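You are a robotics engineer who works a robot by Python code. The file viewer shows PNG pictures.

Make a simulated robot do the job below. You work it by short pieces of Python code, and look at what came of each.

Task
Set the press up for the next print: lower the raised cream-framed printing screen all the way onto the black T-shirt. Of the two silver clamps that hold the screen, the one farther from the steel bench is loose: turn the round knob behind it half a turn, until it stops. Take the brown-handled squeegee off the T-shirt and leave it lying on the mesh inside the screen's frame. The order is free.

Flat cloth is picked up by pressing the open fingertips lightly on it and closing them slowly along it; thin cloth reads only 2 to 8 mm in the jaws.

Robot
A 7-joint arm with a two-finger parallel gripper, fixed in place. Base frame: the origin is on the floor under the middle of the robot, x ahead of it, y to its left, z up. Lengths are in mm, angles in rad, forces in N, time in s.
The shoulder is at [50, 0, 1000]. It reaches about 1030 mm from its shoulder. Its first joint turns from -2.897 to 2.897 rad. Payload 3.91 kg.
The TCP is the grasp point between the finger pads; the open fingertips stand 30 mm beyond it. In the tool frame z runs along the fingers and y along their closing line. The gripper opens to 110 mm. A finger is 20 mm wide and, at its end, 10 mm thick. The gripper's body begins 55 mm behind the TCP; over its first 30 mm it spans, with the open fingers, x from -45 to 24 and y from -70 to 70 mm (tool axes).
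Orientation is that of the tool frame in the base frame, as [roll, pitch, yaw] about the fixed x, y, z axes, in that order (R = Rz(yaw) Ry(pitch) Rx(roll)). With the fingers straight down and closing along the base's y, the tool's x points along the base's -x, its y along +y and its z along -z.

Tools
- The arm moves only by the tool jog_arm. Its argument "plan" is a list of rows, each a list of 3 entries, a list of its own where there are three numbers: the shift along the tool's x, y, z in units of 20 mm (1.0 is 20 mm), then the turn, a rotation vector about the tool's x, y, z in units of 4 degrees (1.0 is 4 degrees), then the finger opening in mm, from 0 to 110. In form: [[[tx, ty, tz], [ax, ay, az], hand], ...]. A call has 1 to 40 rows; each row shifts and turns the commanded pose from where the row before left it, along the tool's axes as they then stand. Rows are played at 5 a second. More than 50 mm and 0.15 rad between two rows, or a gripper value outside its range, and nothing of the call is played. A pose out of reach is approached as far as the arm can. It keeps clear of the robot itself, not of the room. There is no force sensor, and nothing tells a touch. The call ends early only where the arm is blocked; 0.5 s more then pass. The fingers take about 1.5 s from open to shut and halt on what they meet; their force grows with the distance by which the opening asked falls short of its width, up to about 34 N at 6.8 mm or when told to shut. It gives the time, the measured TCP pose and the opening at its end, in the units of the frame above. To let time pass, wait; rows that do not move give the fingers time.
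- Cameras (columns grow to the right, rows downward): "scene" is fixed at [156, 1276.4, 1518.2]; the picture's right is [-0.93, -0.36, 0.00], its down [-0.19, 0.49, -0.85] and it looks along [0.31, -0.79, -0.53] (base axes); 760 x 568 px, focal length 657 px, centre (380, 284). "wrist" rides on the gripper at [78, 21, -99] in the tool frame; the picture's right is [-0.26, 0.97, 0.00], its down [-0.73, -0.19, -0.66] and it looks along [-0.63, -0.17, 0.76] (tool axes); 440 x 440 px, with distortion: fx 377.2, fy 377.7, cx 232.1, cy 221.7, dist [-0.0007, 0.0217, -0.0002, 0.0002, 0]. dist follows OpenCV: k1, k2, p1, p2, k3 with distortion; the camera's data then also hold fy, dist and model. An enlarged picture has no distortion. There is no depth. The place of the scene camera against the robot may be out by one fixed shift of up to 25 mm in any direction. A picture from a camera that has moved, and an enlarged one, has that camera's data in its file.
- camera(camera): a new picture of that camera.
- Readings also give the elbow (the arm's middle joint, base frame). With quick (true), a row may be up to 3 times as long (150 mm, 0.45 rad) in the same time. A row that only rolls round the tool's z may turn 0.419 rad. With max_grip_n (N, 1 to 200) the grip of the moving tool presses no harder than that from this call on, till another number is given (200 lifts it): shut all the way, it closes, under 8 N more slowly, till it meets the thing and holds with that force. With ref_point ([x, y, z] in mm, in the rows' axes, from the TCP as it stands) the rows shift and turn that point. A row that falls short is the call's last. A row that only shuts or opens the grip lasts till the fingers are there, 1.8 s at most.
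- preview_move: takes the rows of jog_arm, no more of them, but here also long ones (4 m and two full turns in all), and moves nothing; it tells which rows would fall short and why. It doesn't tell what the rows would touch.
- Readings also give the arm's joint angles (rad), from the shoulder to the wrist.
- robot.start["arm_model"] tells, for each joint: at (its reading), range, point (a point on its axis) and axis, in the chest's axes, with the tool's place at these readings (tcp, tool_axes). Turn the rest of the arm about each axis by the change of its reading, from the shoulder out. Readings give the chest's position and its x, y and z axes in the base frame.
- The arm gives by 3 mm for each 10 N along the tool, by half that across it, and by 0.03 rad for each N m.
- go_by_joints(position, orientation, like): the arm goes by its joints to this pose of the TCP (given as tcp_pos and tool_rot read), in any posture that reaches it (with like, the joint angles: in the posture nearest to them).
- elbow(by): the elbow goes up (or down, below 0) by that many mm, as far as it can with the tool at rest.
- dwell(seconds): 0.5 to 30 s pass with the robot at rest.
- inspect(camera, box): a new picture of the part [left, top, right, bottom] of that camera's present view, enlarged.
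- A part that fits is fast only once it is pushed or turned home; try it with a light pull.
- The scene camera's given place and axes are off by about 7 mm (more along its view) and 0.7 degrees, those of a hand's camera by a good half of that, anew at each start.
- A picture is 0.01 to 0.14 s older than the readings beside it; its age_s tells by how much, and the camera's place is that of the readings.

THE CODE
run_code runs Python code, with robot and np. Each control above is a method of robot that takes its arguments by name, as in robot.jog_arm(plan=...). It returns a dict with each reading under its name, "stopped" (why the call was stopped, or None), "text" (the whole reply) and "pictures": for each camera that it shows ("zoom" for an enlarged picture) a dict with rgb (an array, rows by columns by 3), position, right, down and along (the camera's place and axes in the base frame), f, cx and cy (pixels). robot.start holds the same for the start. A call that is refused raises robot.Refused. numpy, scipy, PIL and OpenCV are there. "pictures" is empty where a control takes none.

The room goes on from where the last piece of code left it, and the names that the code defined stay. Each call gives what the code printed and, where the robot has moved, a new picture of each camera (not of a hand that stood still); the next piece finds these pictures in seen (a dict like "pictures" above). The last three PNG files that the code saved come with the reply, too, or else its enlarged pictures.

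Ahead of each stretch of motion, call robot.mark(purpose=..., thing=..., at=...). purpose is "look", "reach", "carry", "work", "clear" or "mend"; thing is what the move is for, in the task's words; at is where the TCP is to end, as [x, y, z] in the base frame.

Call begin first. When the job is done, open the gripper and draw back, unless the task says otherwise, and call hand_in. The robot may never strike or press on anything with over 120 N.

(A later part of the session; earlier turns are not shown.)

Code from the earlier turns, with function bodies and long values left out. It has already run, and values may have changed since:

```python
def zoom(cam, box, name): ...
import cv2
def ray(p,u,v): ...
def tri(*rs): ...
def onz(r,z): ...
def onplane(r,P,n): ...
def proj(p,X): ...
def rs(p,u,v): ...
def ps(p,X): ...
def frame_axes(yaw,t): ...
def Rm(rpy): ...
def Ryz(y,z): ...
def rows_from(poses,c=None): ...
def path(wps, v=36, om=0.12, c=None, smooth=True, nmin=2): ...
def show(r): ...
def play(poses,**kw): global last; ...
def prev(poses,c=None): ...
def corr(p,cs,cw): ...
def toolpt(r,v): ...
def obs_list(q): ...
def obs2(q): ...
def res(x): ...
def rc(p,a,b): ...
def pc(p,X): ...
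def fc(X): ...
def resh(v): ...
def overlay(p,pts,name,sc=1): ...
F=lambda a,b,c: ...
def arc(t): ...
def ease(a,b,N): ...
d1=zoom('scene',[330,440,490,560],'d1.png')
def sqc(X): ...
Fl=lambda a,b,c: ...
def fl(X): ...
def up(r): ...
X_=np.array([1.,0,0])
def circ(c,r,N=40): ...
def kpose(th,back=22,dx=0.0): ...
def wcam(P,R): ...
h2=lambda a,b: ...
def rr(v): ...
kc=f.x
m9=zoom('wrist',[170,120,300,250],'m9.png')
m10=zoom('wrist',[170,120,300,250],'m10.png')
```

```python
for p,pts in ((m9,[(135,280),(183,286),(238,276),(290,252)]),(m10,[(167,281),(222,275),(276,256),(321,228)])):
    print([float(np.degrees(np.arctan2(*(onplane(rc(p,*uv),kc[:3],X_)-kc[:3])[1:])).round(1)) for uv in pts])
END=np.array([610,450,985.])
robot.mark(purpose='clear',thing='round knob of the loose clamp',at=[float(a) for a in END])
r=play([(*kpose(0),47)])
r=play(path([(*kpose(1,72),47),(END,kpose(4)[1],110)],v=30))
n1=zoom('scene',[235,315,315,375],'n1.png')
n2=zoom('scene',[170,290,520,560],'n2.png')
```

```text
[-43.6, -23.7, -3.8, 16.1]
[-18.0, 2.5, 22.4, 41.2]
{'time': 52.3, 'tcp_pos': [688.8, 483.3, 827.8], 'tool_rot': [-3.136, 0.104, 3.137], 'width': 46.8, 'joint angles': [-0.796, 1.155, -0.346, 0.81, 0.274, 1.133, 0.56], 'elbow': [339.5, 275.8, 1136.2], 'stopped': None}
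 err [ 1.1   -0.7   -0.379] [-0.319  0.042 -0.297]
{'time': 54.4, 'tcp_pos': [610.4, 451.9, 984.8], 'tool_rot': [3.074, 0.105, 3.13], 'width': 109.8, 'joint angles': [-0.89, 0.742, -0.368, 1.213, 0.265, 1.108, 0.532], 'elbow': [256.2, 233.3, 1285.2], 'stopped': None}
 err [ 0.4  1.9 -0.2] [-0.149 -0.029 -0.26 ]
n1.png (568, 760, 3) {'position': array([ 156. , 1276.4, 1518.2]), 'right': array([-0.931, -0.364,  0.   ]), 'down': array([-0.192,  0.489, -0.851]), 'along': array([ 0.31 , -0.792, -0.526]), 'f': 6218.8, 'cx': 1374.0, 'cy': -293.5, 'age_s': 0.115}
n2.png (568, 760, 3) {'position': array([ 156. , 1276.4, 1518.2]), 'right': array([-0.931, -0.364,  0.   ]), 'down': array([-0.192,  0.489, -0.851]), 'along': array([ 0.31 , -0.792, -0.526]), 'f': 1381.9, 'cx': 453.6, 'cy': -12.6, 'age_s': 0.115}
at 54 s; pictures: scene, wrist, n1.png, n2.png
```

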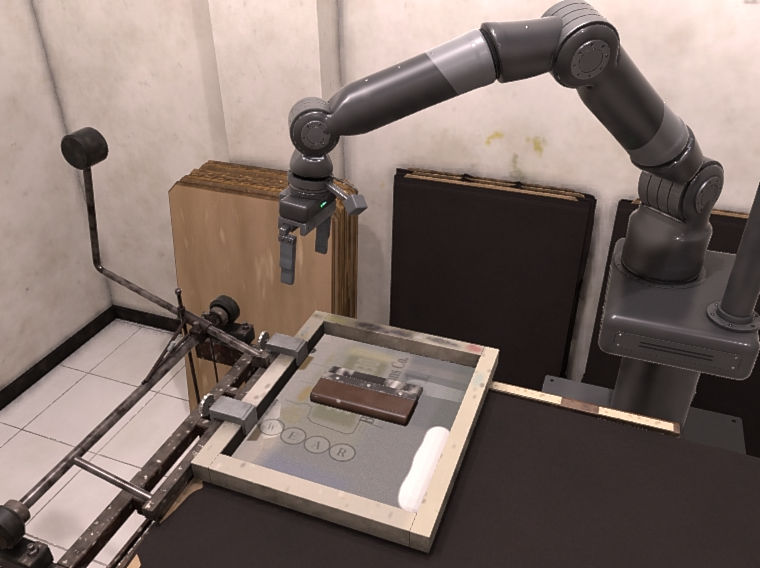

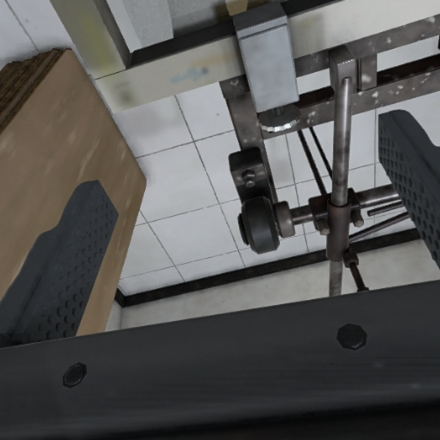

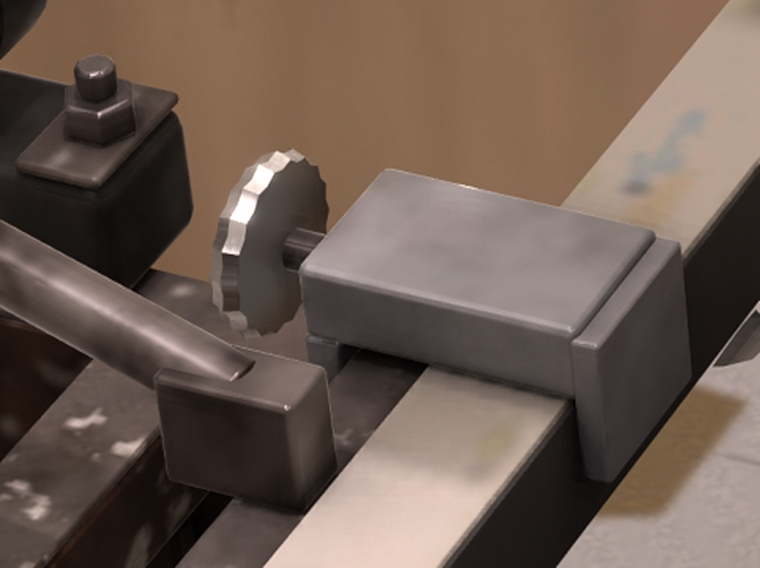

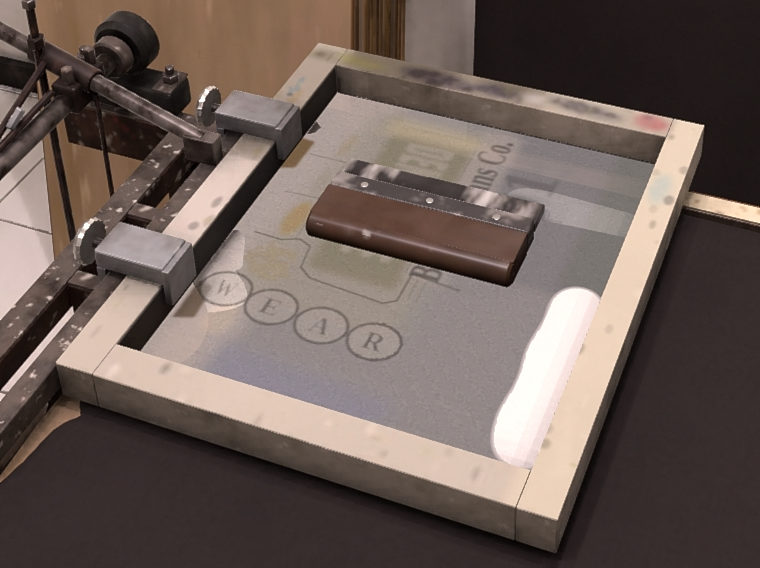

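```python
d2=zoom('scene',[330,440,490,560],'d2.png')
ga=cv2.cvtColor(d1['rgb'],cv2.COLOR_RGB2GRAY).astype(np.float32);gb=cv2.cvtColor(d2['rgb'],cv2.COLOR_RGB2GRAY).astype(np.float32)
print(cv2.phaseCorrelate(ga[300:,200:600].copy(),gb[300:,200:600].copy()))
```

```text
d2.png (568, 760, 3) {'position': array([ 156. , 1276.4, 1518.2]), 'right': array([-0.931, -0.364,  0.   ]), 'down': array([-0.192,  0.489, -0.851]), 'along': array([ 0.31 , -0.792, -0.526]), 'f': 3109.4, 'cx': 238.0, 'cy': -738.4, 'age_s': 0.115}
((0.1619992309569227, -0.2878050792680824), 0.9259610799153646)
at 54 s; pictures: d2.png
```

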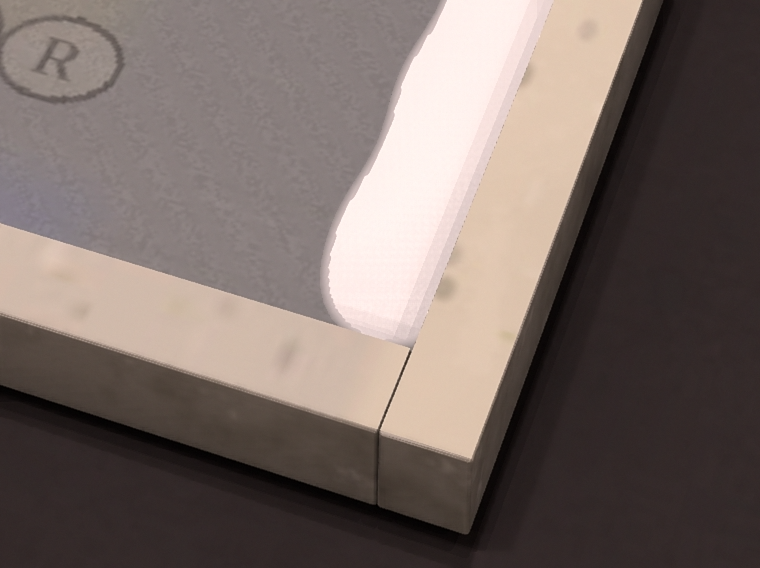

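Request:
hand_in()

```text
Handed in.
```

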